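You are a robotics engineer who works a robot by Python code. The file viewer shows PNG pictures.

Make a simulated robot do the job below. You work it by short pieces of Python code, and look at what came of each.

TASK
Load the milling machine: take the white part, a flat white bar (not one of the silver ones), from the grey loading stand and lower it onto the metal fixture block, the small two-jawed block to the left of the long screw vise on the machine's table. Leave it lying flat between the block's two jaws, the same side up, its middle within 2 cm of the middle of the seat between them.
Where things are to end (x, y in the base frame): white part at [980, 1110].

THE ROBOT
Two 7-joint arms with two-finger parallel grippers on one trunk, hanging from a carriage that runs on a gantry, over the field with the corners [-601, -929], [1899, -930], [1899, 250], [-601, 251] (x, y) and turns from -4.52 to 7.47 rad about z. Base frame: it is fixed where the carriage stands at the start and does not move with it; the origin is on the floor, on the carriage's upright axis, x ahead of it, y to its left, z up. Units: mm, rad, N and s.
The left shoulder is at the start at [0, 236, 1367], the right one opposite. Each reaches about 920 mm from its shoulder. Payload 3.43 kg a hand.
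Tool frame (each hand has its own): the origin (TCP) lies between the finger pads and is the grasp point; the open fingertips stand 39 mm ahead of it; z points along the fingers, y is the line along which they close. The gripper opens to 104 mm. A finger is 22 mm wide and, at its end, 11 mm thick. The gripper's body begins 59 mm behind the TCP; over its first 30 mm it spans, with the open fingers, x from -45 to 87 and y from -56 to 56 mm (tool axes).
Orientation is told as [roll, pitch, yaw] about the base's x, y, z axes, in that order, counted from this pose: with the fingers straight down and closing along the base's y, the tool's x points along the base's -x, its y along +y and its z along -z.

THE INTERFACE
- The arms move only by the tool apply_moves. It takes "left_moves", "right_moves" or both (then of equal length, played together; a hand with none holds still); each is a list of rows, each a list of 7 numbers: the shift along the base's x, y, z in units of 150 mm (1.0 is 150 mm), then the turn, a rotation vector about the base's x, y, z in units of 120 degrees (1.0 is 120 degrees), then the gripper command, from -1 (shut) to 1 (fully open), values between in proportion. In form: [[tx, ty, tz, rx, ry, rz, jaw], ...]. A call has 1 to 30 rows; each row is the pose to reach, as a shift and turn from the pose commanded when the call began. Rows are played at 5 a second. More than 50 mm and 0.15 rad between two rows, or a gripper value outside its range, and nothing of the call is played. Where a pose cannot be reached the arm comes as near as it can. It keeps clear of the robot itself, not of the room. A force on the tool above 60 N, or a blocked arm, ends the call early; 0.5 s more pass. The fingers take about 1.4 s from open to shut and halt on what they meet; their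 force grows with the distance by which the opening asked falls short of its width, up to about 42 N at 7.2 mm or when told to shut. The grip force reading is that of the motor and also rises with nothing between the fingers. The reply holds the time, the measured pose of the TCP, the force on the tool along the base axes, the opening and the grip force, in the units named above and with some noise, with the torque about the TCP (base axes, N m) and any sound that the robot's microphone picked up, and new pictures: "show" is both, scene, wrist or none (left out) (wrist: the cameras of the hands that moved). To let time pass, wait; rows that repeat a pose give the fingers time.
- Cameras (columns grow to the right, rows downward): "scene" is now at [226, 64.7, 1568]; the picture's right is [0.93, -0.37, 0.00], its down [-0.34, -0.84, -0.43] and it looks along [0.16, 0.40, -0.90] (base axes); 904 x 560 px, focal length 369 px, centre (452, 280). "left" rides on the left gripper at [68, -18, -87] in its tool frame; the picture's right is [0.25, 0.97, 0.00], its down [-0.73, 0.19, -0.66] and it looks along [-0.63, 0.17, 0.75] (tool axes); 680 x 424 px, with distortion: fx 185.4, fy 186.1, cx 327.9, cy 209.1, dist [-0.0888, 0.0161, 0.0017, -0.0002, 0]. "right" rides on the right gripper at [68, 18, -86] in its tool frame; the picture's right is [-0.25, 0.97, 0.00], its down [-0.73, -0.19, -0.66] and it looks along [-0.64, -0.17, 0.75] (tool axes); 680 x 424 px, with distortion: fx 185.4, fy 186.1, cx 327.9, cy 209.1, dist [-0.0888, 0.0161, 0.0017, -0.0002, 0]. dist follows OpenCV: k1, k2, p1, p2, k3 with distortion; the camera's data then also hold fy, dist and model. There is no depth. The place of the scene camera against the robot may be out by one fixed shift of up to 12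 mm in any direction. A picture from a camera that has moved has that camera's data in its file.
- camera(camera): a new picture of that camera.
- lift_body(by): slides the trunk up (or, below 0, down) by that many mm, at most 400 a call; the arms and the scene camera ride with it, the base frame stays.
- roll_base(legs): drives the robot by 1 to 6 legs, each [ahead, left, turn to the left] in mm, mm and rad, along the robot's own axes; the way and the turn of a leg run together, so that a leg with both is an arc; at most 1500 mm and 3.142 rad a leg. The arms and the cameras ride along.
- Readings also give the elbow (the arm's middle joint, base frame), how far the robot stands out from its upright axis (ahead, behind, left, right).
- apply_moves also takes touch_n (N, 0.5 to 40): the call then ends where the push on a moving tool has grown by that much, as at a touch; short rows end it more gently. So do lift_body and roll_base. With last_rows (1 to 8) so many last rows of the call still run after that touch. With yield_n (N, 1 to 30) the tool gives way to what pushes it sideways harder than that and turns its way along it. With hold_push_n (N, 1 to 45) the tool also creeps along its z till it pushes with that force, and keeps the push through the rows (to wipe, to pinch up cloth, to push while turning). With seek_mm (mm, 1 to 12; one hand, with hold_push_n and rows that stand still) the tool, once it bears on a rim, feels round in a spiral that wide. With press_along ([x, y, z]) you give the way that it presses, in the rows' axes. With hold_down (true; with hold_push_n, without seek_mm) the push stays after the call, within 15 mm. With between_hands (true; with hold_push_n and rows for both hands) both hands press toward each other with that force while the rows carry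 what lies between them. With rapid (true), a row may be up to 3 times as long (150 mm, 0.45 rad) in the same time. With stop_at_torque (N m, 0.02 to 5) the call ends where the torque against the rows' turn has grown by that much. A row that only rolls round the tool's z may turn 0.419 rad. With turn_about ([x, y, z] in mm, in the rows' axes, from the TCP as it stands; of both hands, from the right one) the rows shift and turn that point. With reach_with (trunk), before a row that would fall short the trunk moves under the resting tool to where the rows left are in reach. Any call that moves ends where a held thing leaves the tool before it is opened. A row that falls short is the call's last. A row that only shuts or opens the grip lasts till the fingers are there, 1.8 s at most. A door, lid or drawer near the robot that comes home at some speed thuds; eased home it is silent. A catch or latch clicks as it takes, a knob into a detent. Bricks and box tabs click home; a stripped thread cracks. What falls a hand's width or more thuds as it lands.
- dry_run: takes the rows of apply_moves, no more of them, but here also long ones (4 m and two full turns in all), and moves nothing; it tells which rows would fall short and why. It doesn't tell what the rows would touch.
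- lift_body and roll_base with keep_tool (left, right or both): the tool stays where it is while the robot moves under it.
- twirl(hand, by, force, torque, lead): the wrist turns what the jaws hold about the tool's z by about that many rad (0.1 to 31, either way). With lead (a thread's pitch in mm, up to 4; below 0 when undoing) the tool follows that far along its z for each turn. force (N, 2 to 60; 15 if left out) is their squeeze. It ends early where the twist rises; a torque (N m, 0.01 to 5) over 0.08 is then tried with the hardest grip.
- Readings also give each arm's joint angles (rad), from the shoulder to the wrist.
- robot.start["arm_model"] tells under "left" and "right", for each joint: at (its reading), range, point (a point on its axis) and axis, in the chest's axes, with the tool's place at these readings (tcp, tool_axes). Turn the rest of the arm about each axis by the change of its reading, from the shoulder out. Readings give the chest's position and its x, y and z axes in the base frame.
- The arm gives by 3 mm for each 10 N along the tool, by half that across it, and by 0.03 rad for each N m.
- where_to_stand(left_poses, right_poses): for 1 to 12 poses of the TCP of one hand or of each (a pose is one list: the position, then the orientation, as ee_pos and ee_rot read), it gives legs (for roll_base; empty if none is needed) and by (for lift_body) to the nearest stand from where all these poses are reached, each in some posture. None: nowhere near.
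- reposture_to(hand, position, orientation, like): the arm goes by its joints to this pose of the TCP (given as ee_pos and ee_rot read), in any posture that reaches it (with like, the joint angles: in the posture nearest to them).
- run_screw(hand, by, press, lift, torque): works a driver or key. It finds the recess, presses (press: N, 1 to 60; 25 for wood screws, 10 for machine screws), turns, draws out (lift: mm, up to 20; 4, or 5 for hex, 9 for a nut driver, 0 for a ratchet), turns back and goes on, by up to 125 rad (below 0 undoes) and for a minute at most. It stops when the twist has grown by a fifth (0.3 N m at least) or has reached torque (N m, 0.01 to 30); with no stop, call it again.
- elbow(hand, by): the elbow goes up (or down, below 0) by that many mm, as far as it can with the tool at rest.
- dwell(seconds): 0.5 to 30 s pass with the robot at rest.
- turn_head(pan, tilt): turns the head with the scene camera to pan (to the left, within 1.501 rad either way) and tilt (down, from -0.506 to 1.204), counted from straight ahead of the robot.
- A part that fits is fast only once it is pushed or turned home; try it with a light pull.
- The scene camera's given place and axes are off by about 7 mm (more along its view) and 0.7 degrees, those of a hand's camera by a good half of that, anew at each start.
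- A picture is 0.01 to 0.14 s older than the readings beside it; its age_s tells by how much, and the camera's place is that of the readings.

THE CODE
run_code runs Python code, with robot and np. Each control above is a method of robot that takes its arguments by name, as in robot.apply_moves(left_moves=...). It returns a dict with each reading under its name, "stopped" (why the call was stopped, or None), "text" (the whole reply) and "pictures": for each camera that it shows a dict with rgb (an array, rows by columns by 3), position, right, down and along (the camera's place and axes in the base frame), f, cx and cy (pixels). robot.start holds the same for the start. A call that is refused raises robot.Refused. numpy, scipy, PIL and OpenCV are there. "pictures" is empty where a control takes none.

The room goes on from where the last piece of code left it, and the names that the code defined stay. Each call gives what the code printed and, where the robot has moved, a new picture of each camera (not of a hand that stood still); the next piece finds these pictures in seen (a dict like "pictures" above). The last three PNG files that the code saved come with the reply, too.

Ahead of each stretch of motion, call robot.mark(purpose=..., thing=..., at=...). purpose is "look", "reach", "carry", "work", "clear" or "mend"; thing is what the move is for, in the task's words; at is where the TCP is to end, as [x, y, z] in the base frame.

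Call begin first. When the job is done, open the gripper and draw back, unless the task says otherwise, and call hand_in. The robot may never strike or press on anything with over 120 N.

Request:
begin()

```text
The code runs in /workdir/runs/start0.
time_s: 0.0
left_ee_pos: [402.7, 441.6, 1080.5]
left_ee_rot: [0.0, -0.003, 0.0]
left_contact_force: [-0.4, -0.1, -0.8]
left_ft_torque: [0.0, 0.01, 0.01]
left_width: 103.9
left_finger_force: 0.0
left_joint angles: [0.473, -0.321, 1.279, 1.103, 1.848, 2.861, 1.374]
left_elbow: [89.7, 283.0, 1151.8]
right_ee_pos: [403.2, 6.6, 1119.3]
right_ee_rot: [0.0, 0.002, -0.001]
right_contact_force: [0.3, 0.3, -0.3]
right_ft_torque: [-0.01, 0.0, -0.03]
right_width: 104.1
right_finger_force: 0.0
right_joint angles: [-0.541, -0.278, 1.487, 0.852, 1.847, 2.861, 2.389]
right_elbow: [103.5, -173.7, 1189.7]
trunk travel left (down, up): [-380.0, 260.0]
robot x, y, heading: [0.7, -0.2, -0.001]
stands out: [466.0, 134.0, 508.0, 338.0]
chest position: [1.3, -0.1, 1365.9]
chest axes: [[1.0, 0.0, 0.0], [0.0, 1.0, 0.0], [0.0, 0.0, 1.0]]
head pan, tilt: [1.189, 1.129]
at 0 s; pictures: scene, right, left
```

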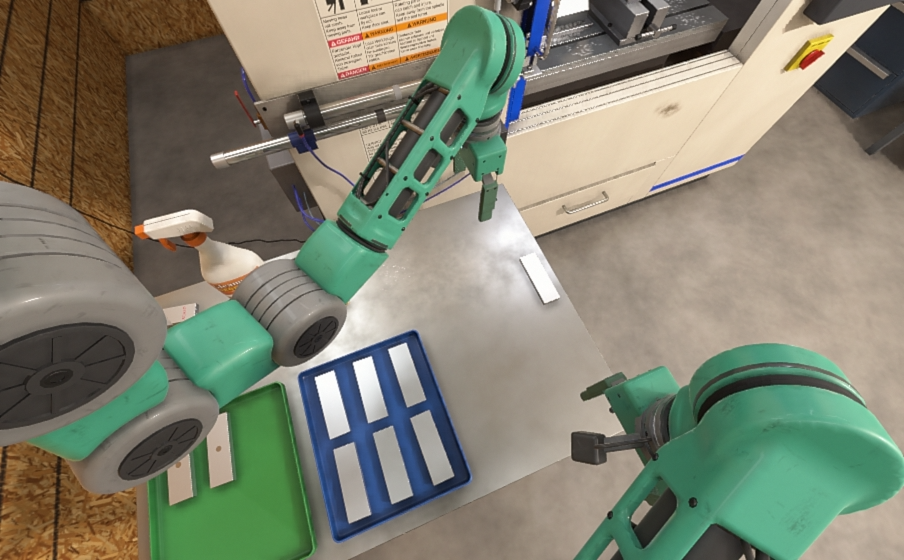

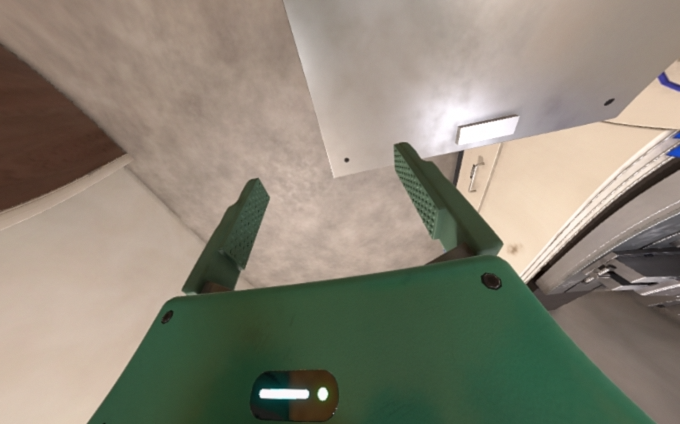

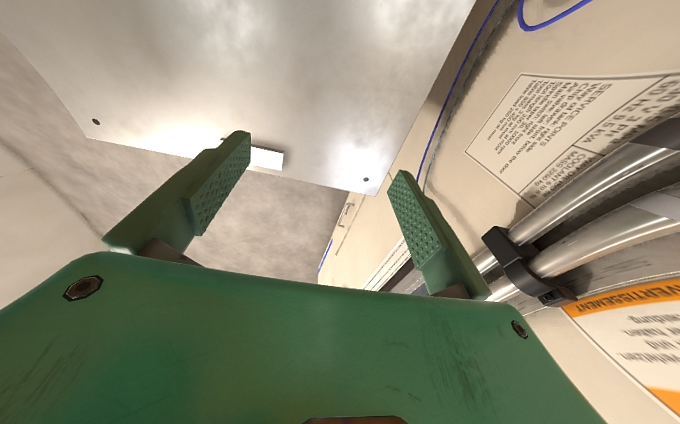

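```python
import cv2, pickle
from PIL import Image
S=robot.start
print(S.keys())
for k,v in S.items():
    if k not in('pictures','text'): print(k,v)
for n,p in S['pictures'].items():
    print(n,{k:v for k,v in p.items() if k!='rgb'})
    Image.fromarray(p['rgb']).save(f'start_{n}.jpg',quality=98)
def crop(p,x0,y0,x1,y1,s,name):
    im=Image.fromarray(p['rgb'] if isinstance(p,dict) else p).crop((x0,y0,x1,y1)).resize(((x1-x0)*s,(y1-y0)*s),Image.BICUBIC); im.save(name)
crop(S['pictures']['scene'],490,230,590,330,9,'c1.png')
crop(S['pictures']['right'],440,90,540,170,9,'c2.png')
crop(S['pictures']['scene'],440,0,904,250,3,'c3.png')
```

```text
dict_keys(['stopped', 'text', 'time_s', 'left_ee_pos', 'left_ee_rot', 'left_contact_force', 'left_ft_torque', 'left_width', 'left_finger_force', 'left_joint angles', 'left_elbow', 'right_ee_pos', 'right_ee_rot', 'right_contact_force', 'right_ft_torque', 'right_width', 'right_finger_force', 'right_joint angles', 'right_elbow', 'trunk travel left (down, up)', 'robot x, y, heading', 'stands out', 'chest position', 'chest axes', 'head pan, tilt', 'pictures', 'arm_model'])
stopped None
time_s 0.0
left_ee_pos [402.7, 441.6, 1080.5]
left_ee_rot [0.0, -0.003, 0.0]
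left_contact_force [-0.4, -0.1, -0.8]
left_ft_torque [0.0, 0.01, 0.01]
left_width 103.9
left_finger_force 0.0
left_joint angles [0.473, -0.321, 1.279, 1.103, 1.848, 2.861, 1.374]
left_elbow [89.7, 283.0, 1151.8]
right_ee_pos [403.2, 6.6, 1119.3]
right_ee_rot [0.0, 0.002, -0.001]
right_contact_force [0.3, 0.3, -0.3]
right_ft_torque [-0.01, 0.0, -0.03]
right_width 104.1
right_finger_force 0.0
right_joint angles [-0.541, -0.278, 1.487, 0.852, 1.847, 2.861, 2.389]
right_elbow [103.5, -173.7, 1189.7]
trunk travel left (down, up) [-380.0, 260.0]
robot x, y, heading [0.7, -0.2, -0.001]
stands out [466.0, 134.0, 508.0, 338.0]
chest position [1.3, -0.1, 1365.9]
chest axes [[1.0, 0.0, 0.0], [0.0, 1.0, 0.0], [0.0, 0.0, 1.0]]
head pan, tilt [1.189, 1.129]
arm_model {'left': {'at': [0.47386, -0.32114, 1.27898, 1.10305, 1.84778, 2.8599, 1.3734], 'range': [[-1.8675, 1.8675], [-1.15192, 2.16421], [-0.45379, 1.65806], [0.03491, 2.56563], [-2.86234, 2.86234], [-2.86234, 2.86234], [-3.00197, 3.00197]], 'point': [[0.0, 235.9, 102.8], [0.0, 235.9, 0.0], [-45.4, 212.6, -153.4], [91.5, 282.8, -215.7], [201.8, 339.4, -192.1], [402.8, 442.5, -71.6], [402.9, 442.5, -141.6]], 'axis': [[0.0, 0.0, 1.0], [0.4563, -0.8898, 0.0], [0.4563, -0.8898, 0.0], [0.4563, -0.8898, 0.0], [-0.7851, -0.4026, -0.4707], [-0.8496, -0.1696, 0.4994], [-0.0009, 0.0003, 1.0]], 'slides': [False, False, False, False, False, False, False], 'tcp': [403.0, 442.4, -286.1], 'tool_axes': [[-1.0, 0.0002, -0.0009], [0.0002, 1.0, -0.0003], [0.0009, -0.0003, -1.0]]}, 'right': {'at': [-0.5414, -0.27768, 1.48615, 0.85172, 1.84708, 2.8599, 2.38848], 'range': [[-1.8675, 1.8675], [-1.15192, 2.16421], [-0.45379, 1.65806], [0.03491, 2.56563], [-2.86234, 2.86234], [-2.86234, 2.86234], [-3.00197, 3.00197]], 'point': [[0.0, -235.9, 102.8], [0.0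, -235.9, 0.0], [-38.0, -258.7, -155.5], [103.0, -174.0, -177.7], [209.3, -110.1, -154.2], [403.0, 6.4, -33.8], [403.0, 6.4, -103.8]], 'axis': [[0.0, 0.0, -1.0], [0.5153, -0.857, 0.0], [0.5153, -0.857, 0.0], [0.5153, -0.857, 0.0], [0.7564, 0.4548, 0.4702], [0.5923, 0.6317, -0.5001], [0.0, 0.0001, -1.0]], 'slides': [False, False, False, False, False, False, False], 'tcp': [403.0, 6.4, -248.2], 'tool_axes': [[-1.0, 0.0001, 0.0], [0.0001, 1.0, 0.0001], [0.0, 0.0001, -1.0]]}}
scene {'position': array([ 226. ,   64.7, 1568. ]), 'right': array([ 0.9276, -0.3736,  0.    ]), 'down': array([-0.3377, -0.8386, -0.4275]), 'along': array([ 0.1597,  0.3965, -0.904 ]), 'f': 369.2, 'cx': 452.0, 'cy': 280.0, 'age_s': 0.017}
right {'position': array([ 335. ,   26.6, 1205.4]), 'right': array([2.526e-01, 9.676e-01, 1.000e-04]), 'down': array([ 0.7291, -0.1904,  0.6573]), 'along': array([ 0.6361, -0.1661, -0.7536]), 'f': 185.4, 'cx': 327.9, 'cy': 209.1, 'fy': 186.1, 'dist': array([-0.0888,  0.0161,  0.0017, -0.0002,  0.    ]), 'model': 'radial', 'age_s': 0.025}
left {'position': array([ 333.7,  424.4, 1168.2]), 'right': array([-2.522e-01,  9.676e-01, -8.000e-04]), 'down': array([0.728 , 0.1903, 0.6587]), 'along': array([ 0.6375,  0.1656, -0.7524]), 'f': 185.4, 'cx': 327.9, 'cy': 209.1, 'fy': 186.1, 'dist': array([-0.0888,  0.0161,  0.0017, -0.0002,  0.    ]), 'model': 'radial', 'age_s': 0.045}
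at 0 s; pictures: c1.png, c2.png, c3.png
```

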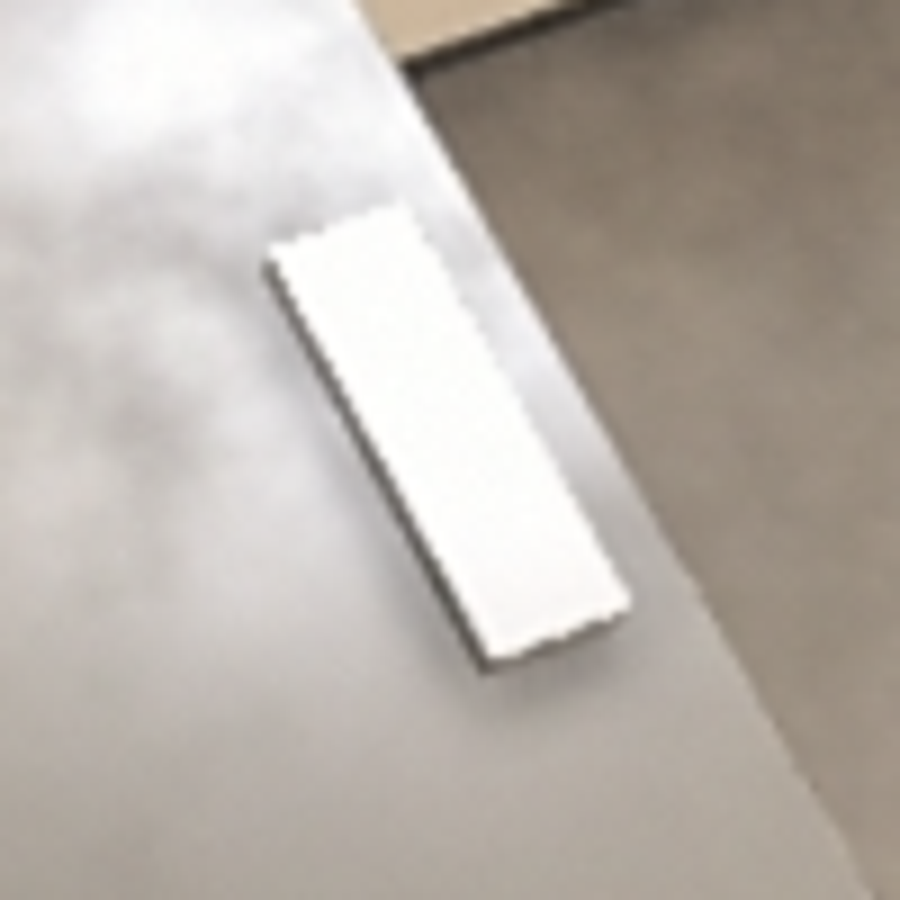

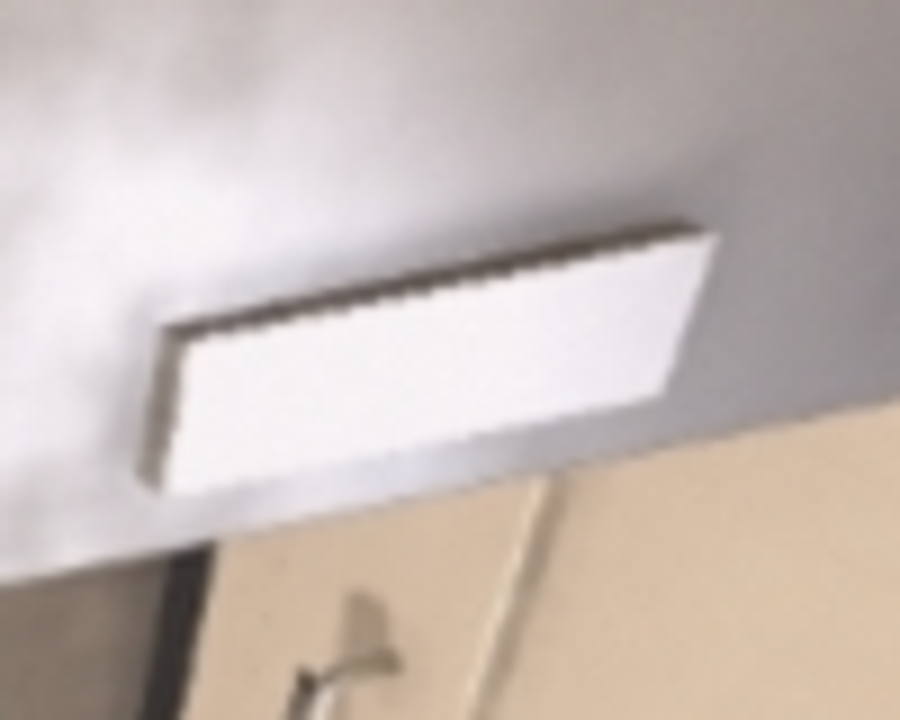

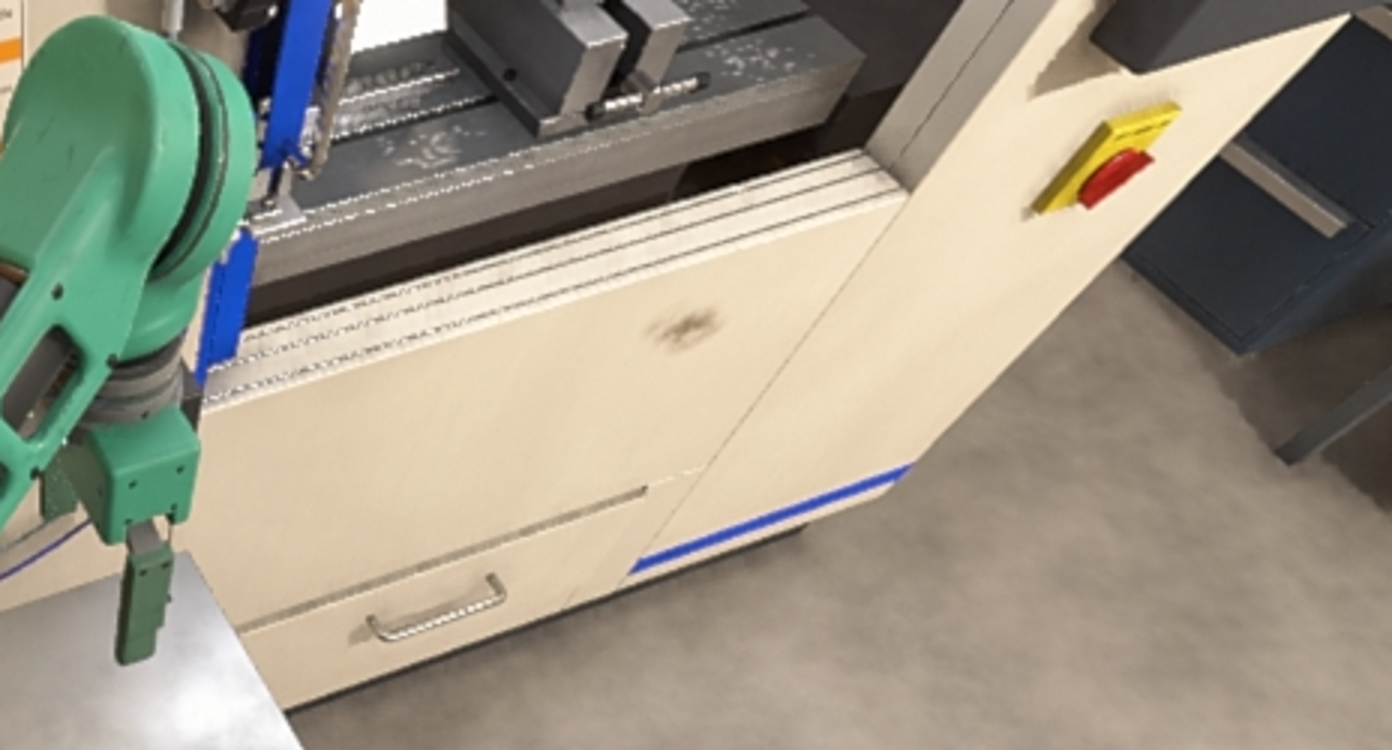

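```python
def ray(p,u,v):
    if 'dist' in p:
        K=np.array([[p['f'],0,p['cx']],[0,p['fy'],p['cy']],[0,0,1]])
        x,y=cv2.undistortPointsIter(np.array([[[u,v]]],float),K,np.array(p['dist']),None,None,(3,100,1e-9))[0,0]
    else:
        x,y=(u-p['cx'])/p['f'],(v-p['cy'])/p['f']
    d=x*np.array(p['right'])+y*np.array(p['down'])+np.array(p['along'])
    return np.array(p['position'],float),d/np.linalg.norm(d)
def proj(p,X):
    d=np.array(X,float)-p['position']; c=np.array([d@p['right'],d@p['down'],d@p['along']])
    if 'dist' in p:
        K=np.array([[p['f'],0,p['cx']],[0,p['fy'],p['cy']],[0,0,1]])
        return cv2.projectPoints(c.reshape(1,1,3),np.zeros(3),np.zeros(3),K,np.array(p['dist']))[0][0,0]
    return np.array([p['cx']+p['f']*c[0]/c[2],p['cy']+p['f']*c[1]/c[2]])
def tri(*obs):
    A=np.zeros((3,3));b=np.zeros(3);R=[ray(*o) for o in obs]
    for o,d in R:
        M=np.eye(3)-np.outer(d,d);A+=M;b+=M@o
    X=np.linalg.solve(A,b)
    return X.round(1),[round(float(np.linalg.norm(np.cross(X-o,d))),1) for o,d in R]
def onp(p,u,v,val,ax=2):
    o,d=ray(p,u,v);return (o+d*(val-o[ax])/d[ax]).round(1)
P0=S['pictures']
def cz(x0,y0,s,u,v): return (x0+u/s-0.5,y0+v/s-0.5)
sc=[(270,250),(405,201),(632,603),(492,660)]
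rc=[(718,233),(664,391),(162,494),(186,343)]
for a,b in zip(sc,rc):
    print(tri((P0['scene'],*cz(490,230,9,*a)),(P0['right'],*cz(440,90,9,*b))))
crop(P0['left'],210,120,310,190,9,'c1.png')
print('stand corners',tri((P0['scene'],502,184),(P0['left'],374,196),(P0['right'],613,119)))
print(tri((P0['right'],346.5,159.5),(P0['left'],96,121)),tri((P0['right'],609,102),(P0['left'],366,179)))
robot.mark(purpose='look',thing='metal fixture block',at=S['right_ee_pos'])
r=robot.turn_head(pan=0.95,tilt=0.45)
print(r['text']); P1=r['pictures']['scene']
```

```text
(array([516.2, 386.5, 823.9]), [6.1, 6.1])
(array([554.3, 387.1, 823.4]), [6.8, 6.8])
(array([559.3, 270.2, 813.4]), [5.8, 5.8])
(array([518.8, 267.8, 817.6]), [5.5, 5.5])
stand corners (array([576.1, 604.6, 807.2]), [7.2, 5.4, 2.7])
(array([521.2,  19.6, 827.6]), [2.6, 2.6]) (array([528.5, 563.2, 812.6]), [1.6, 1.6])
time_s: 1.4
left_ee_pos: [402.7, 441.6, 1080.5]
left_ee_rot: [0.0, -0.003, 0.0]
left_contact_force: [1.2, 0.2, 0.3]
left_ft_torque: [0.0, 0.02, 0.0]
left_width: 103.9
left_finger_force: 0.1
left_joint angles: [0.475, -0.321, 1.279, 1.103, 1.848, 2.861, 1.374]
left_elbow: [89.7, 283.0, 1151.8]
right_ee_pos: [403.2, 6.6, 1119.3]
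right_ee_rot: [0.0, 0.002, -0.001]
right_contact_force: [0.2, -0.3, -0.4]
right_ft_torque: [0.02, -0.01, 0.02]
right_width: 104.1
right_finger_force: 0.0
right_joint angles: [-0.541, -0.278, 1.487, 0.852, 1.847, 2.861, 2.389]
right_elbow: [103.5, -173.7, 1189.7]
trunk travel left (down, up): [-380.0, 260.0]
robot x, y, heading: [0.7, -0.2, -0.001]
stands out: [466.0, 134.0, 508.0, 338.0]
chest position: [1.3, -0.1, 1365.9]
chest axes: [[1.0, 0.0, 0.0], [0.0, 1.0, 0.0], [0.0, 0.0, 1.0]]
head pan, tilt: [0.948, 0.45]
at 1 s; pictures: scene, c1.png
```

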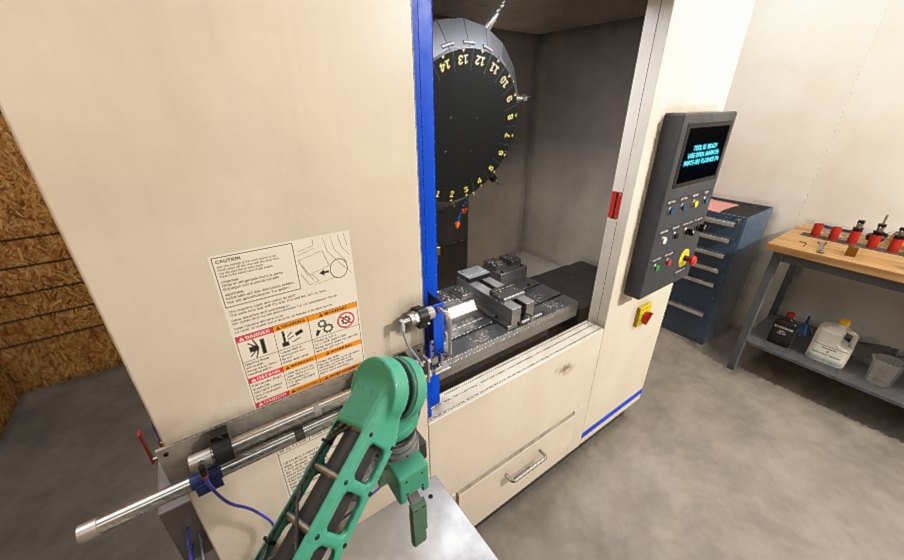

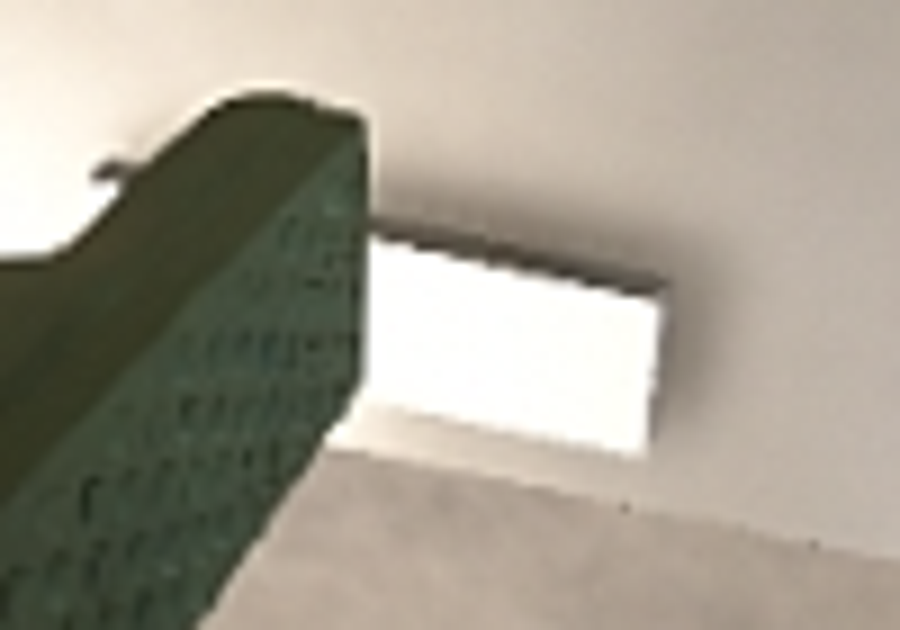

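```python
print({k:v for k,v in P1.items() if k!='rgb'})
crop(P1,410,180,630,420,5,'c1.png')
lc=[(662,300),(648,457),None,(97,183)]
for a,b,c in zip(sc,rc,lc):
    if c: 
        print(tri((P0['left'],*cz(210,120,9,*c)),(P0['right'],*cz(440,90,9,*b))), tri((P0['left'],*cz(210,120,9,*c)),(P0['right'],*cz(440,90,9,*b)),(P0['scene'],*cz(490,230,9,*a))))
for z in (800,850,900,950,1000): print(z,proj(P1,[980,1110,z]),proj(P0['scene'],[980,1110,z]))
for y in (620,650,680,700):
    print(y,'sill L',onp(P1,428,420,y,1),'sill R',onp(P1,604,330,y,1),'door top',onp(P1,432,0,y,1),'floor',onp(P1,476,527,y,1), 'right top',onp(P1,675,0,y,1))
```

```text
{'position': array([ 264.2,   89.4, 1631.5]), 'right': array([ 0.8123, -0.5833,  0.    ]), 'down': array([-0.2535, -0.353 , -0.9006]), 'along': array([ 0.5253,  0.7316, -0.4346]), 'f': 369.2, 'cx': 452.0, 'cy': 280.0, 'age_s': 0.035}
(array([504.4, 378.3, 830.4]), [2.0, 2.0]) (array([509.2, 379.7, 831.6]), [7.1, 2.9, 9.9])
(array([542. , 379.2, 830.5]), [0.7, 0.7]) (array([547.6, 380.6, 830.7]), [5.7, 4.3, 9.9])
(array([504.8, 258.6, 831.2]), [1.6, 1.6]) (array([509. , 260. , 832.8]), [6.3, 3.0, 9.3])
800 [448.54903311 331.52746716] [544.78044542  38.8339354 ]
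850 [448.49775194 320.92419443] [548.32255942  22.96130584]
900 [448.44492371 310.00104024] [552.14586586   5.82861992]
950 [448.39047734 298.74330752] [556.28523262 -12.72036951]
1000 [448.33433733 287.13538488] [560.78154099 -32.86885628]
620 sill L [578.4 620.  983.7] sill R [1251.4  620.   965.9] door top [ 610.9  620.  1759.4] floor [738.  620.  428.7] right top [1255.   620.  1835.2]
650 sill L [596.1 650.  947. ] sill R [1307.2  650.   928.2] door top [ 630.5  650.  1766.6] floor [764.7 650.  360.7] right top [1311.1  650.  1846.7]
680 sill L [613.9 680.  910.4] sill R [1363.   680.   890.6] door top [ 650.1  680.  1773.8] floor [791.5 680.  292.7] right top [1367.1  680.  1858.3]
700 sill L [625.7 700.  886. ] sill R [1400.2  700.   865.5] door top [ 663.1  700.  1778.6] floor [809.4 700.  247.4] right top [1404.4  700.  1865.9]
at 1 s; pictures: c1.png
```

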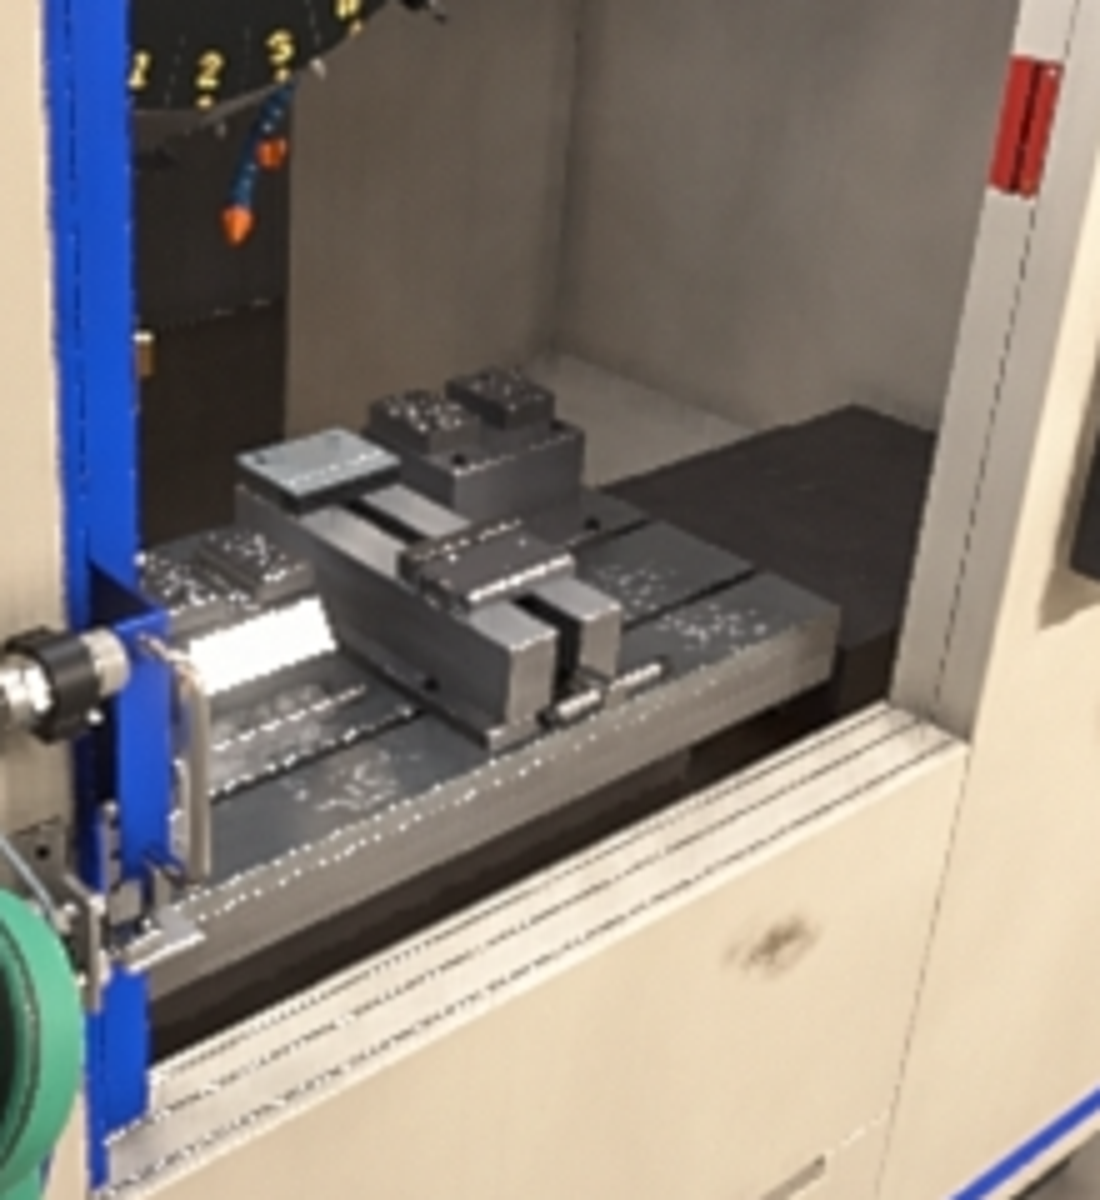

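```python
def avg(cam,n=6):
    ps=[robot.camera(camera=cam)['pictures'][cam] for _ in range(n)]
    p=dict(ps[-1]); p['rgb']=np.mean([q['rgb'].astype(float) for q in ps],0).round().astype(np.uint8); return p
P1=avg('scene')
def gam(p,g=0.7): return (255*(p['rgb']/255.)**g).astype(np.uint8)
crop(gam(P1),425,270,495,330,15,'c1.png')
crop(gam(P1),470,245,540,295,15,'c2.png')
```

```text
at 1 s; pictures: c1.png, c2.png
```

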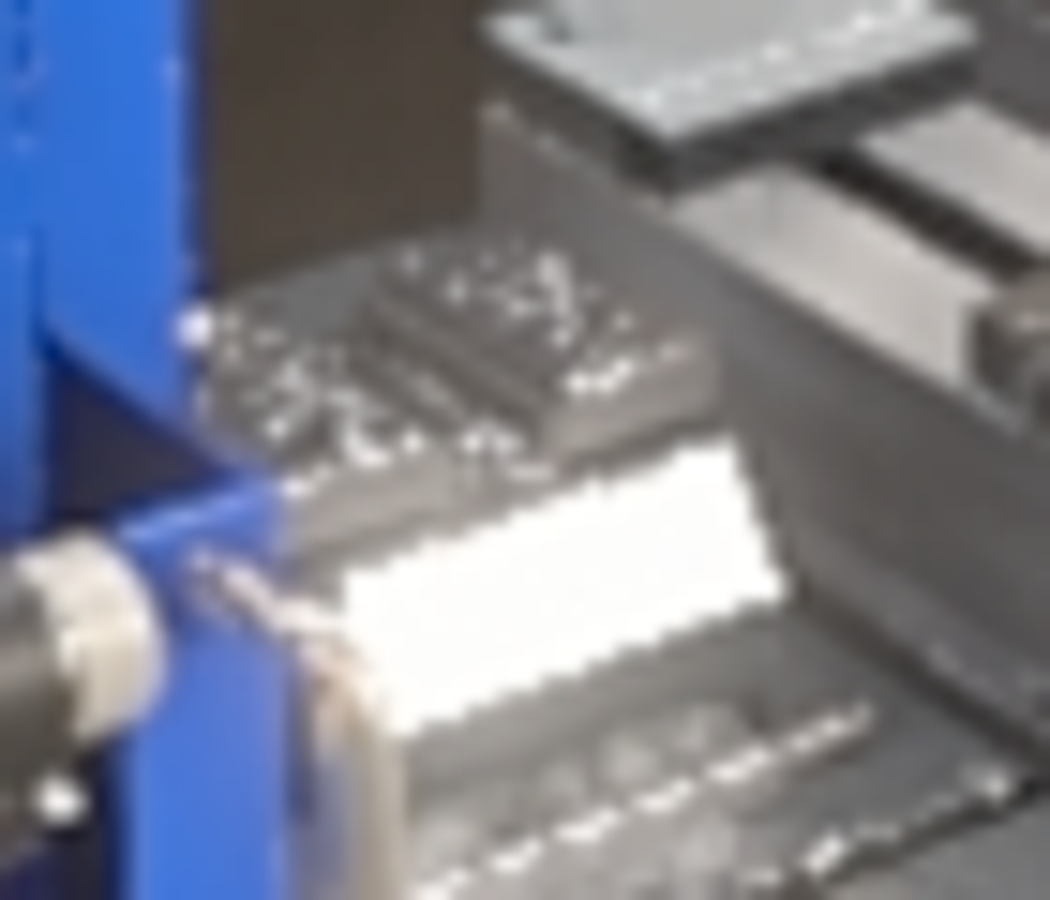

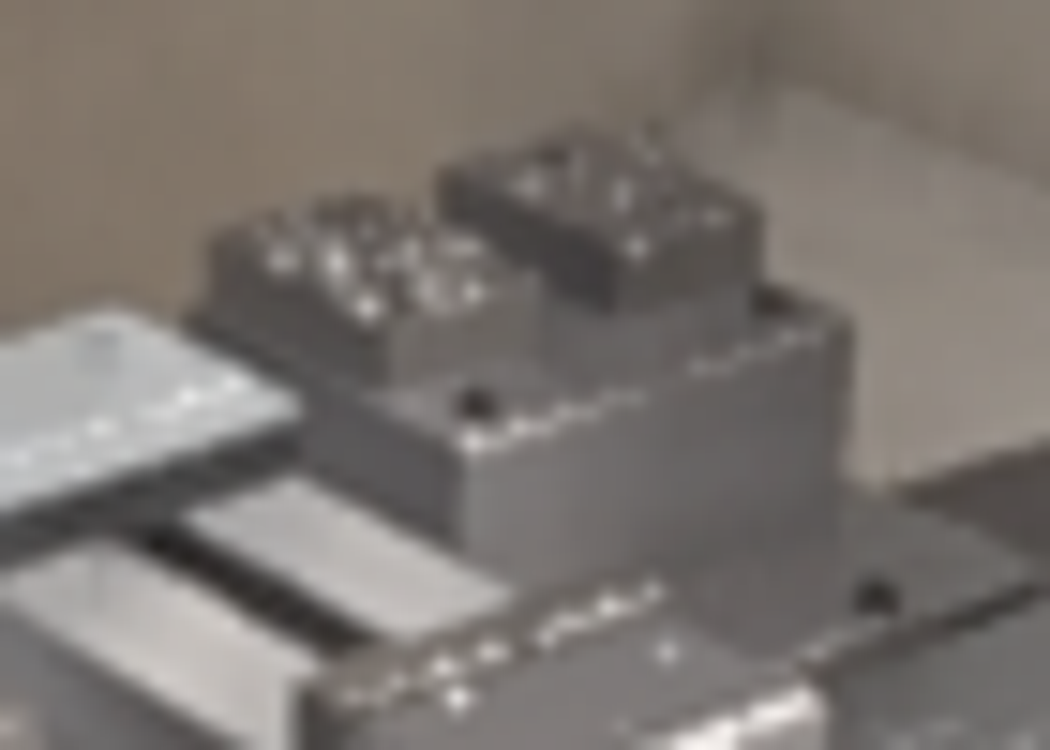

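```python
for z in (940,960,980):
    print(z)
    for n,a in dict(R_fl=(555,392),R_fr=(712,337),R_bl=(372,275),L_fr=(452,440),L_fl=(280,492),L_br=(270,315),w_tl=(345,578),w_tr=(730,442)).items():
        print(' ',n,onp(P1,*cz(425,270,15,*a),z))
# machine front: floor line
print('floor',onp(P1,581,443,0),onp(P0['scene'],707,178,0),onp(P0['scene'],540,236,0))
print('sillR',tri((P1,603.5,329),(P0['scene'],743.5,64)))
print('handle',tri((P1,503,478),(P0['scene'],564,207)))
print('vise corner',tri((P1,508.5,330),(P0['scene'],620,46)))
print('stand',[onp(P0['scene'],u,v,823) for u,v in [(502,184),(608,368),(350,559),(150,300)]],[onp(P0['right'],u,v,823) for u,v in [(334,177),(613,119)]],onp(P0['left'],374,196,823))
```

```text
940
  R_fl [1047.5 1115.7  940. ]
  R_fr [1100.7 1116.1  940. ]
  R_bl [1047.6 1199.5  940. ]
  L_fr [1009.8 1110.3  940. ]
  L_fl [ 957.9 1113.6  940. ]
  L_br [1011.3 1196.1  940. ]
  w_tl [ 946.3 1068.1  940. ]
  w_tr [1067.8 1067.3  940. ]
960
  R_fl [1024.8 1086.1  960. ]
  R_fr [1076.5 1086.4  960. ]
  R_bl [1024.9 1167.4  960. ]
  L_fr [ 988.3 1080.8  960. ]
  L_fl [ 937.8 1083.9  960. ]
  L_br [ 989.7 1164.1  960. ]
  w_tl [ 926.6 1039.8  960. ]
  w_tr [1044.6 1039.   960. ]
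980
  R_fl [1002.2 1056.4  980. ]
  R_fr [1052.3 1056.7  980. ]
  R_bl [1002.2 1135.3  980. ]
  L_fr [ 966.7 1051.2  980. ]
  L_fl [ 917.8 1054.3  980. ]
  L_br [ 968.  1132.1  980. ]
  w_tl [ 906.9 1011.5  980. ]
  w_tr [1021.4 1010.7  980. ]
floor [1631.   818.6    0. ] [2009.   803.2    0. ] [999.9 813.5   0. ]
sillR (array([1469.9,  740.5,  821.6]), [0.1, 0.1])
handle (array([879. , 648.6, 510.8]), [5.1, 5.1])
vise corner (array([1125.2,  921.3,  852.7]), [0.1, 0.1])
stand [array([576.6, 594.6, 823. ]), array([575. ,  93.4, 823. ]), array([ 12.4, -16.7, 823. ]), array([-270.1,  592.4,  823. ])] [array([563.5, -18. , 823. ]), array([564.6, 583.6, 823. ])] [559.4 594.6 823. ]
at 1 s; pictures: none, as the robot has not moved
```

```python
from scipy.spatial.transform import Rotation as Ro
from scipy.optimize import least_squares
AM=S['arm_model']['left']
def fk(q):
    R=np.eye(3);t=np.zeros(3);pts=[]
    for i in range(7):
        p=np.array(AM['point'][i]);a=np.array(AM['axis'][i]);a=a/np.linalg.norm(a)
        pts.append(R@p+t)
        Ri=Ro.from_rotvec(a*(q[i]-AM['at'][i])).as_matrix()
        t=R@(p-Ri@p)+t;R=R@Ri
    return R@np.array(AM['tcp'])+t,R@np.array(AM['tool_axes']).T,np.array(pts)
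R0=np.diag([-1.,1,-1])
def toolR(rpy): return Ro.from_euler('xyz',rpy).as_matrix()@R0
lo,hi=np.array(AM['range']).T
def ik(X,rpy,base,cz_=1366,q0=None):
    Rb=Ro.from_euler('z',base[2]).as_matrix();c=np.array([base[0],base[1],cz_])
    Xl=Rb.T@(np.array(X)-c);Rl=Rb.T@toolR(rpy)
    q0=np.array(AM['at']) if q0 is None else q0
    def f(q):
        p,R,_=fk(q);return np.r_[p-Xl,300*Ro.from_matrix(R@Rl.T).as_rotvec(),0.3*(q-q0)]
    s=least_squares(f,np.clip(q0,lo+1e-4,hi-1e-4),bounds=(lo,hi))
    return s.x.round(2),round(np.linalg.norm(s.fun[:6]),1),((Rb@fk(s.x)[2].T).T+c).round()
for h in (0.3,0.5,0.7,0.9):
  for zc in (1366,1300,1250):
    b=(980+236*np.sin(h),245,h)
    q,e,pts=ik([980,1055,995],[0,0,np.pi/2],b,zc); print('place',h,zc,q,e,pts[3])
for b in [(0,0,0),(500,-150,0.5),(550,-200,0.6),(600,-200,0.7),(600,-100,0.7)]:
  for z in (862,1060):
    q,e,pts=ik([523,268,z],[0,0,np.pi/2],b); print('pick',b,z,q,e,pts[2],pts[3])
print(robot.dry_run(left_moves=[[(523-402.7)/150,(268-441.6)/150,(870-1080.5)/150,0,0,0.75,0.2]])['text'])
print(robot.where_to_stand(left_poses=[[980,1055,995,0,0,1.571],[980,1055,1060,0,0,1.571]])['text'])
```

```text
place 0.3 1366 [1.27 0.34 0.65 0.82 2.31 2.28 2.31] 0.0 [ 980.  680. 1157.]
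place 0.3 1300 [1.27 0.38 0.71 0.85 2.14 2.53 2.14] 0.0 [ 980.  691. 1108.]
place 0.3 1250 [1.27 0.42 0.76 0.85 1.95 2.75 1.95] 0.0 [ 980.  701. 1076.]
place 0.5 1366 [1.07 0.44 0.59 0.75 2.35 2.23 2.35] 0.0 [ 980.  679. 1168.]
place 0.5 1300 [1.07 0.47 0.65 0.79 2.19 2.46 2.19] 0.0 [ 980.  687. 1120.]
place 0.5 1250 [1.07 0.52 0.69 0.79 2.02 2.66 2.02] 0.0 [ 980.  697. 1087.]
place 0.7 1366 [0.87 0.6  0.47 0.65 2.4  2.14 2.4 ] 0.0 [ 980.  677. 1189.]
place 0.7 1300 [0.87 0.62 0.54 0.69 2.26 2.36 2.26] 0.0 [ 980.  683. 1139.]
place 0.7 1250 [0.87 0.67 0.58 0.7  2.13 2.53 2.13] 0.0 [ 980.  691. 1107.]
place 0.9 1366 [0.67 0.87 0.26 0.5  2.48 1.99 2.48] 0.0 [ 980.  677. 1225.]
place 0.9 1300 [0.67 0.86 0.36 0.55 2.36 2.21 2.36] 0.0 [ 980.  678. 1173.]
place 0.9 1250 [0.67 0.89 0.39 0.57 2.26 2.36 2.26] 0.0 [ 980.  683. 1139.]
pick (0, 0, 0) 862 [ 0.16  0.49 -0.23  1.59  1.85  2.86  3.  ] 138.9 [  75.  248. 1223.] [ 153.  260. 1077.]
pick (0, 0, 0) 1060 [0.13 0.16 0.7  1.21 1.81 2.86 3.  ] 91.2 [  25.  239. 1206.] [ 171.  259. 1129.]
pick (500, -150, 0.5) 862 [ 0.5  -0.54  0.05  2.19  2.43  2.09  3.  ] 0.0 [ 342.  -13. 1228.] [ 318.  -50. 1068.]
pick (500, -150, 0.5) 1060 [ 0.5  -1.08  1.13  2.02  1.84  2.86  2.42] 0.0 [ 309.  -63. 1290.] [ 333.  -26. 1130.]
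pick (550, -200, 0.6) 862 [ 0.6  -0.8   0.75  1.68  2.48  2.    2.85] 0.0 [ 375. -113. 1253.] [ 386.  -85. 1090.]
pick (550, -200, 0.6) 1060 [ 0.6  -0.99  1.25  1.8   1.84  2.86  2.22] 0.0 [ 368. -131. 1277.] [ 396.  -58. 1130.]
pick (600, -200, 0.7) 862 [ 0.62 -0.79  0.76  1.66  2.48  2.    2.73] 0.0 [ 419. -131. 1252.] [ 428.  -98. 1089.]
pick (600, -200, 0.7) 1060 [ 0.62 -0.97  1.26  1.78  1.84  2.86  2.1 ] 0.0 [ 414. -149. 1275.] [ 435.  -71. 1130.]
pick (600, -100, 0.7) 862 [ 0.49 -1.08  0.67  1.95  2.55  1.86  2.93] 0.0 [ 395.  -52. 1290.] [ 384.  -80. 1127.]
pick (600, -100, 0.7) 1060 [ 0.49 -1.13  0.89  2.3   1.84  2.86  2.22] 0.0 [ 394.  -55. 1296.] [ 393.  -57. 1130.]
left hand would fall short: row 1 (row 1: joint 7 at its end (1 is at the shoulder); short by 106.0 mm and 0.559 rad; another posture of the arm reaches the last pose; with reach_with the robot looks for a place from which the rows are in reach)
legs: [[900.0, 247.5, 0.0]]
by: -100.0
at 1 s; pictures: scene
```

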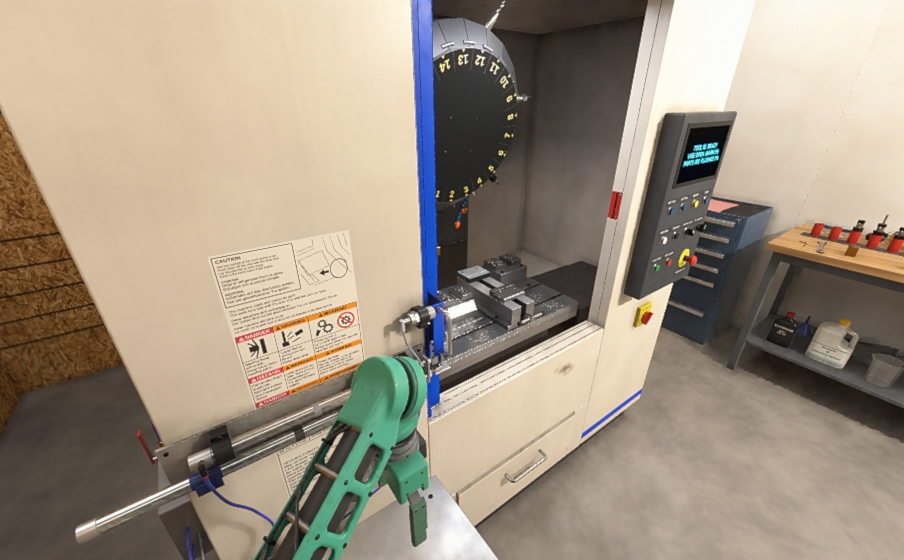

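```python
print('wall',onp(P0['right'],130,163,0),onp(P0['right'],200,245,0),onp(P0['right'],0,45,0))
def leg_to(cur,tgt):
    th=tgt[2]-cur[2];c,s=np.cos(cur[2]),np.sin(cur[2])
    D=np.array([[c,s],[-s,c]])@(np.array(tgt[:2])-np.array(cur[:2]))
    if abs(th)<1e-4: return [float(D[0]),float(D[1]),0.0]
    V=np.array([[np.sin(th),-(1-np.cos(th))],[1-np.cos(th),np.sin(th)]])/th
    v=np.linalg.solve(V,D);return [float(v[0]),float(v[1]),float(th)]
leg=leg_to(r['robot x, y, heading'],(610,-280,0.8));print(leg)
robot.mark(purpose='reach',thing='white part',at=[523,268,863])
r=robot.roll_base(legs=[leg]);print(r['text'])
P2=avg('scene');L2=avg('left')
print({k:v for k,v in P2.items() if k!='rgb'})
u,v=proj(P2,[980,1110,965]).astype(int);print(u,v)
crop(gam(P2),u-45,v-35,u+45,v+35,12,'c1.png')
```

```text
wall [  510.2 -1591.3     0. ] [ 1498.8 -1722.7     0. ] [ -139.6 -1565.3     0. ]
[464.8175104180999, -508.23763393801386, 0.801]
time_s: 5.3
left_ee_pos: [572.1, 316.0, 1081.2]
left_ee_rot: [0.0, 0.001, 0.799]
left_contact_force: [0.5, -0.1, -0.3]
left_ft_torque: [0.01, 0.01, 0.03]
left_width: 103.9
left_finger_force: 0.0
left_joint angles: [0.475, -0.321, 1.279, 1.103, 1.848, 2.861, 1.374]
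left_elbow: [470.1, -18.8, 1151.6]
right_ee_pos: [884.6, 12.4, 1118.3]
right_ee_rot: [0.0, 0.0, 0.796]
right_contact_force: [-0.8, 0.4, 0.4]
right_ft_torque: [-0.03, 0.02, -0.02]
right_width: 104.1
right_finger_force: 0.1
right_joint angles: [-0.541, -0.278, 1.487, 0.852, 1.847, 2.861, 2.388]
right_elbow: [804.4, -332.1, 1188.4]
trunk travel left (down, up): [-380.0, 260.0]
robot x, y, heading: [611.2, -284.3, 0.796]
stands out: [466.0, 134.0, 509.0, 338.0]
chest position: [607.8, -282.6, 1366.1]
chest axes: [[0.6984, 0.7157, -0.0002], [-0.7157, 0.6984, 0.0002], [0.0003, 0.0, 1.0]]
head pan, tilt: [0.948, 0.449]
{'position': array([ 728.8,  -29.5, 1631.5]), 'right': array([ 9.848e-01,  1.740e-01, -3.000e-04]), 'down': array([ 0.0753, -0.4278, -0.9007]), 'along': array([-0.1568,  0.887 , -0.4343]), 'f': 369.2, 'cx': 452.0, 'cy': 280.0, 'age_s': 0.028}
582 318
at 5 s; pictures: scene, right, left, c1.png
```

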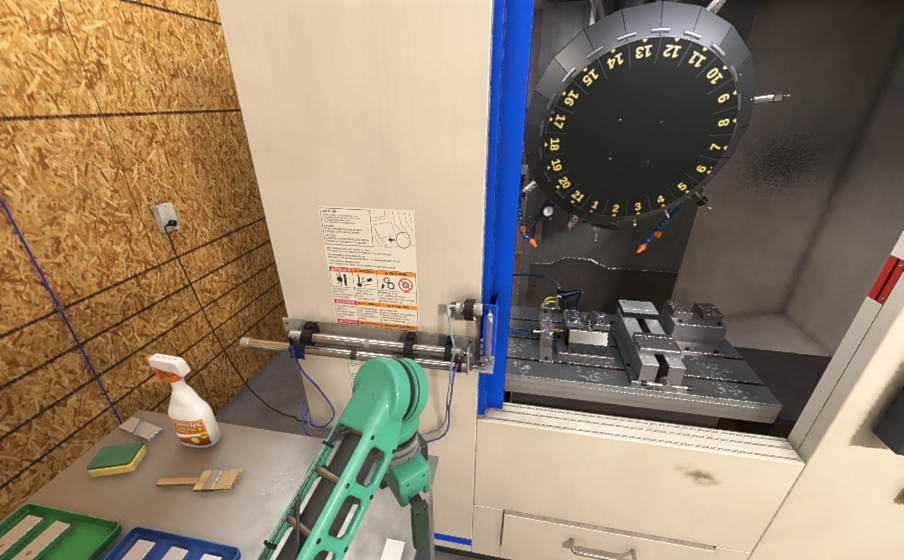

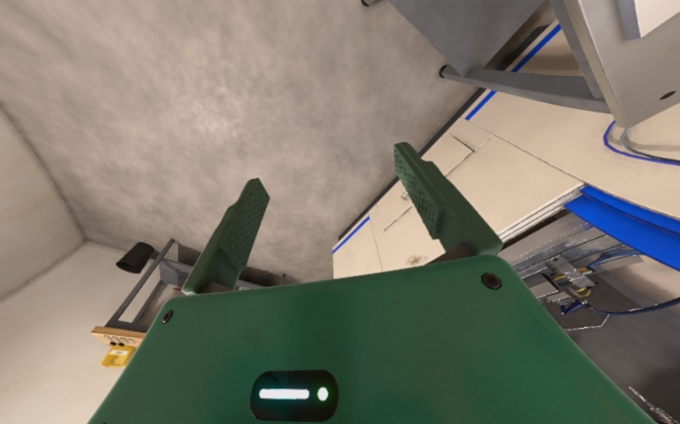

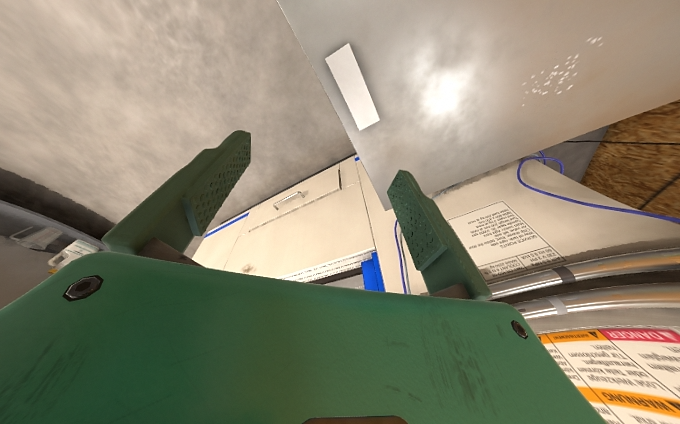

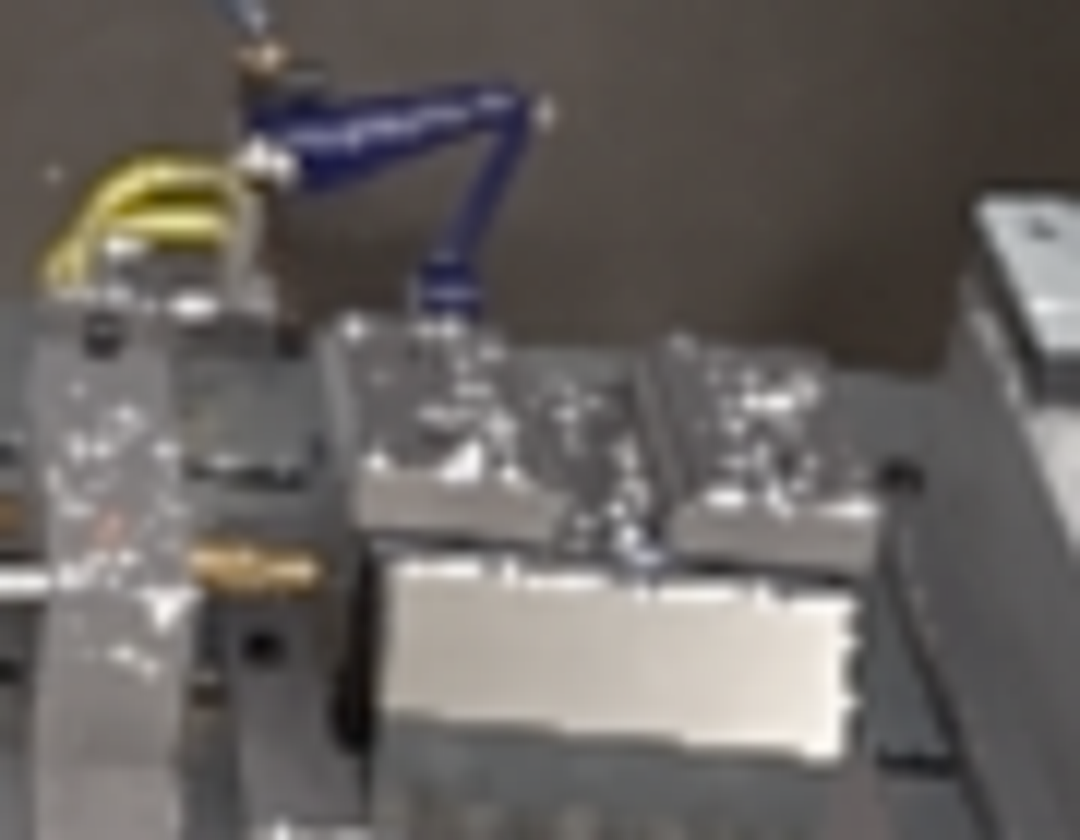

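```python
c2=lambda a,b:(P2,*cz(537,283,12,a,b)); c1=lambda a,b:(P1,*cz(425,270,15,a,b))
print('R_fr',tri(c1(712,337),c2(880,510)),'R_fl',tri(c1(562,388),c2(705,498)),'R_bl',tri(c1(385,265),c2(665,338)))
print('L_fl',tri(c1(280,492),c2(355,472)),'w_tl',tri(c1(345,578),c2(392,566)),'w_tr',tri(c1(730,442),c2(856,598)))
print('sillR',tri((P1,603.5,329),(P2,804,464)),'vise',tri((P1,508.5,330),(P2,632,386)))
print('turret 2',tri((P1,451.5,195),(P2,616,209)),'turret 13',tri((P1,463,60),(P2,643,52)),'nozzle',tri((P1,457,227),(P2,639,251)))
print('door bottom',tri((P1,430,417),(P2,481,415)),'handle top',tri((P1,442,302),(P2,497,305)))
crop(L2,305,30,405,140,9,'c1.png')
crop(gam(P2),480,150,760,430,4,'c2.png')
```

```text
R_fr (array([1057.4, 1063.2,  976.6]), [0.8, 0.8]) R_fl (array([1013.5, 1068.5,  972.7]), [0.4, 0.4]) R_bl (array([1014.3, 1147. ,  976.5]), [1.8, 1.8])
L_fl (array([ 918.5, 1055.4,  979.3]), [0.0, 0.0]) w_tl (array([ 930.3, 1045.2,  956.4]), [0.2, 0.2]) w_tr (array([1051.7, 1048.3,  955.9]), [2.0, 2.0])
sillR (array([1493.5,  753.5,  806.5]), [0.8, 0.8]) vise (array([1108.8,  905.6,  867.8]), [0.3, 0.3])
turret 2 (array([1031.7, 1161.5, 1333.1]), [1.0, 1.0]) turret 13 (array([ 996.5, 1055.9, 1738.1]), [0.1, 0.1]) nozzle (array([1181.7, 1329.9, 1141.9]), [0.5, 0.5])
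door bottom (array([672.9, 768.2, 811.7]), [1.0, 1.0]) handle top (array([ 700.9,  739.6, 1196.4]), [1.6, 1.6])
at 5 s; pictures: c1.png, c2.png
```

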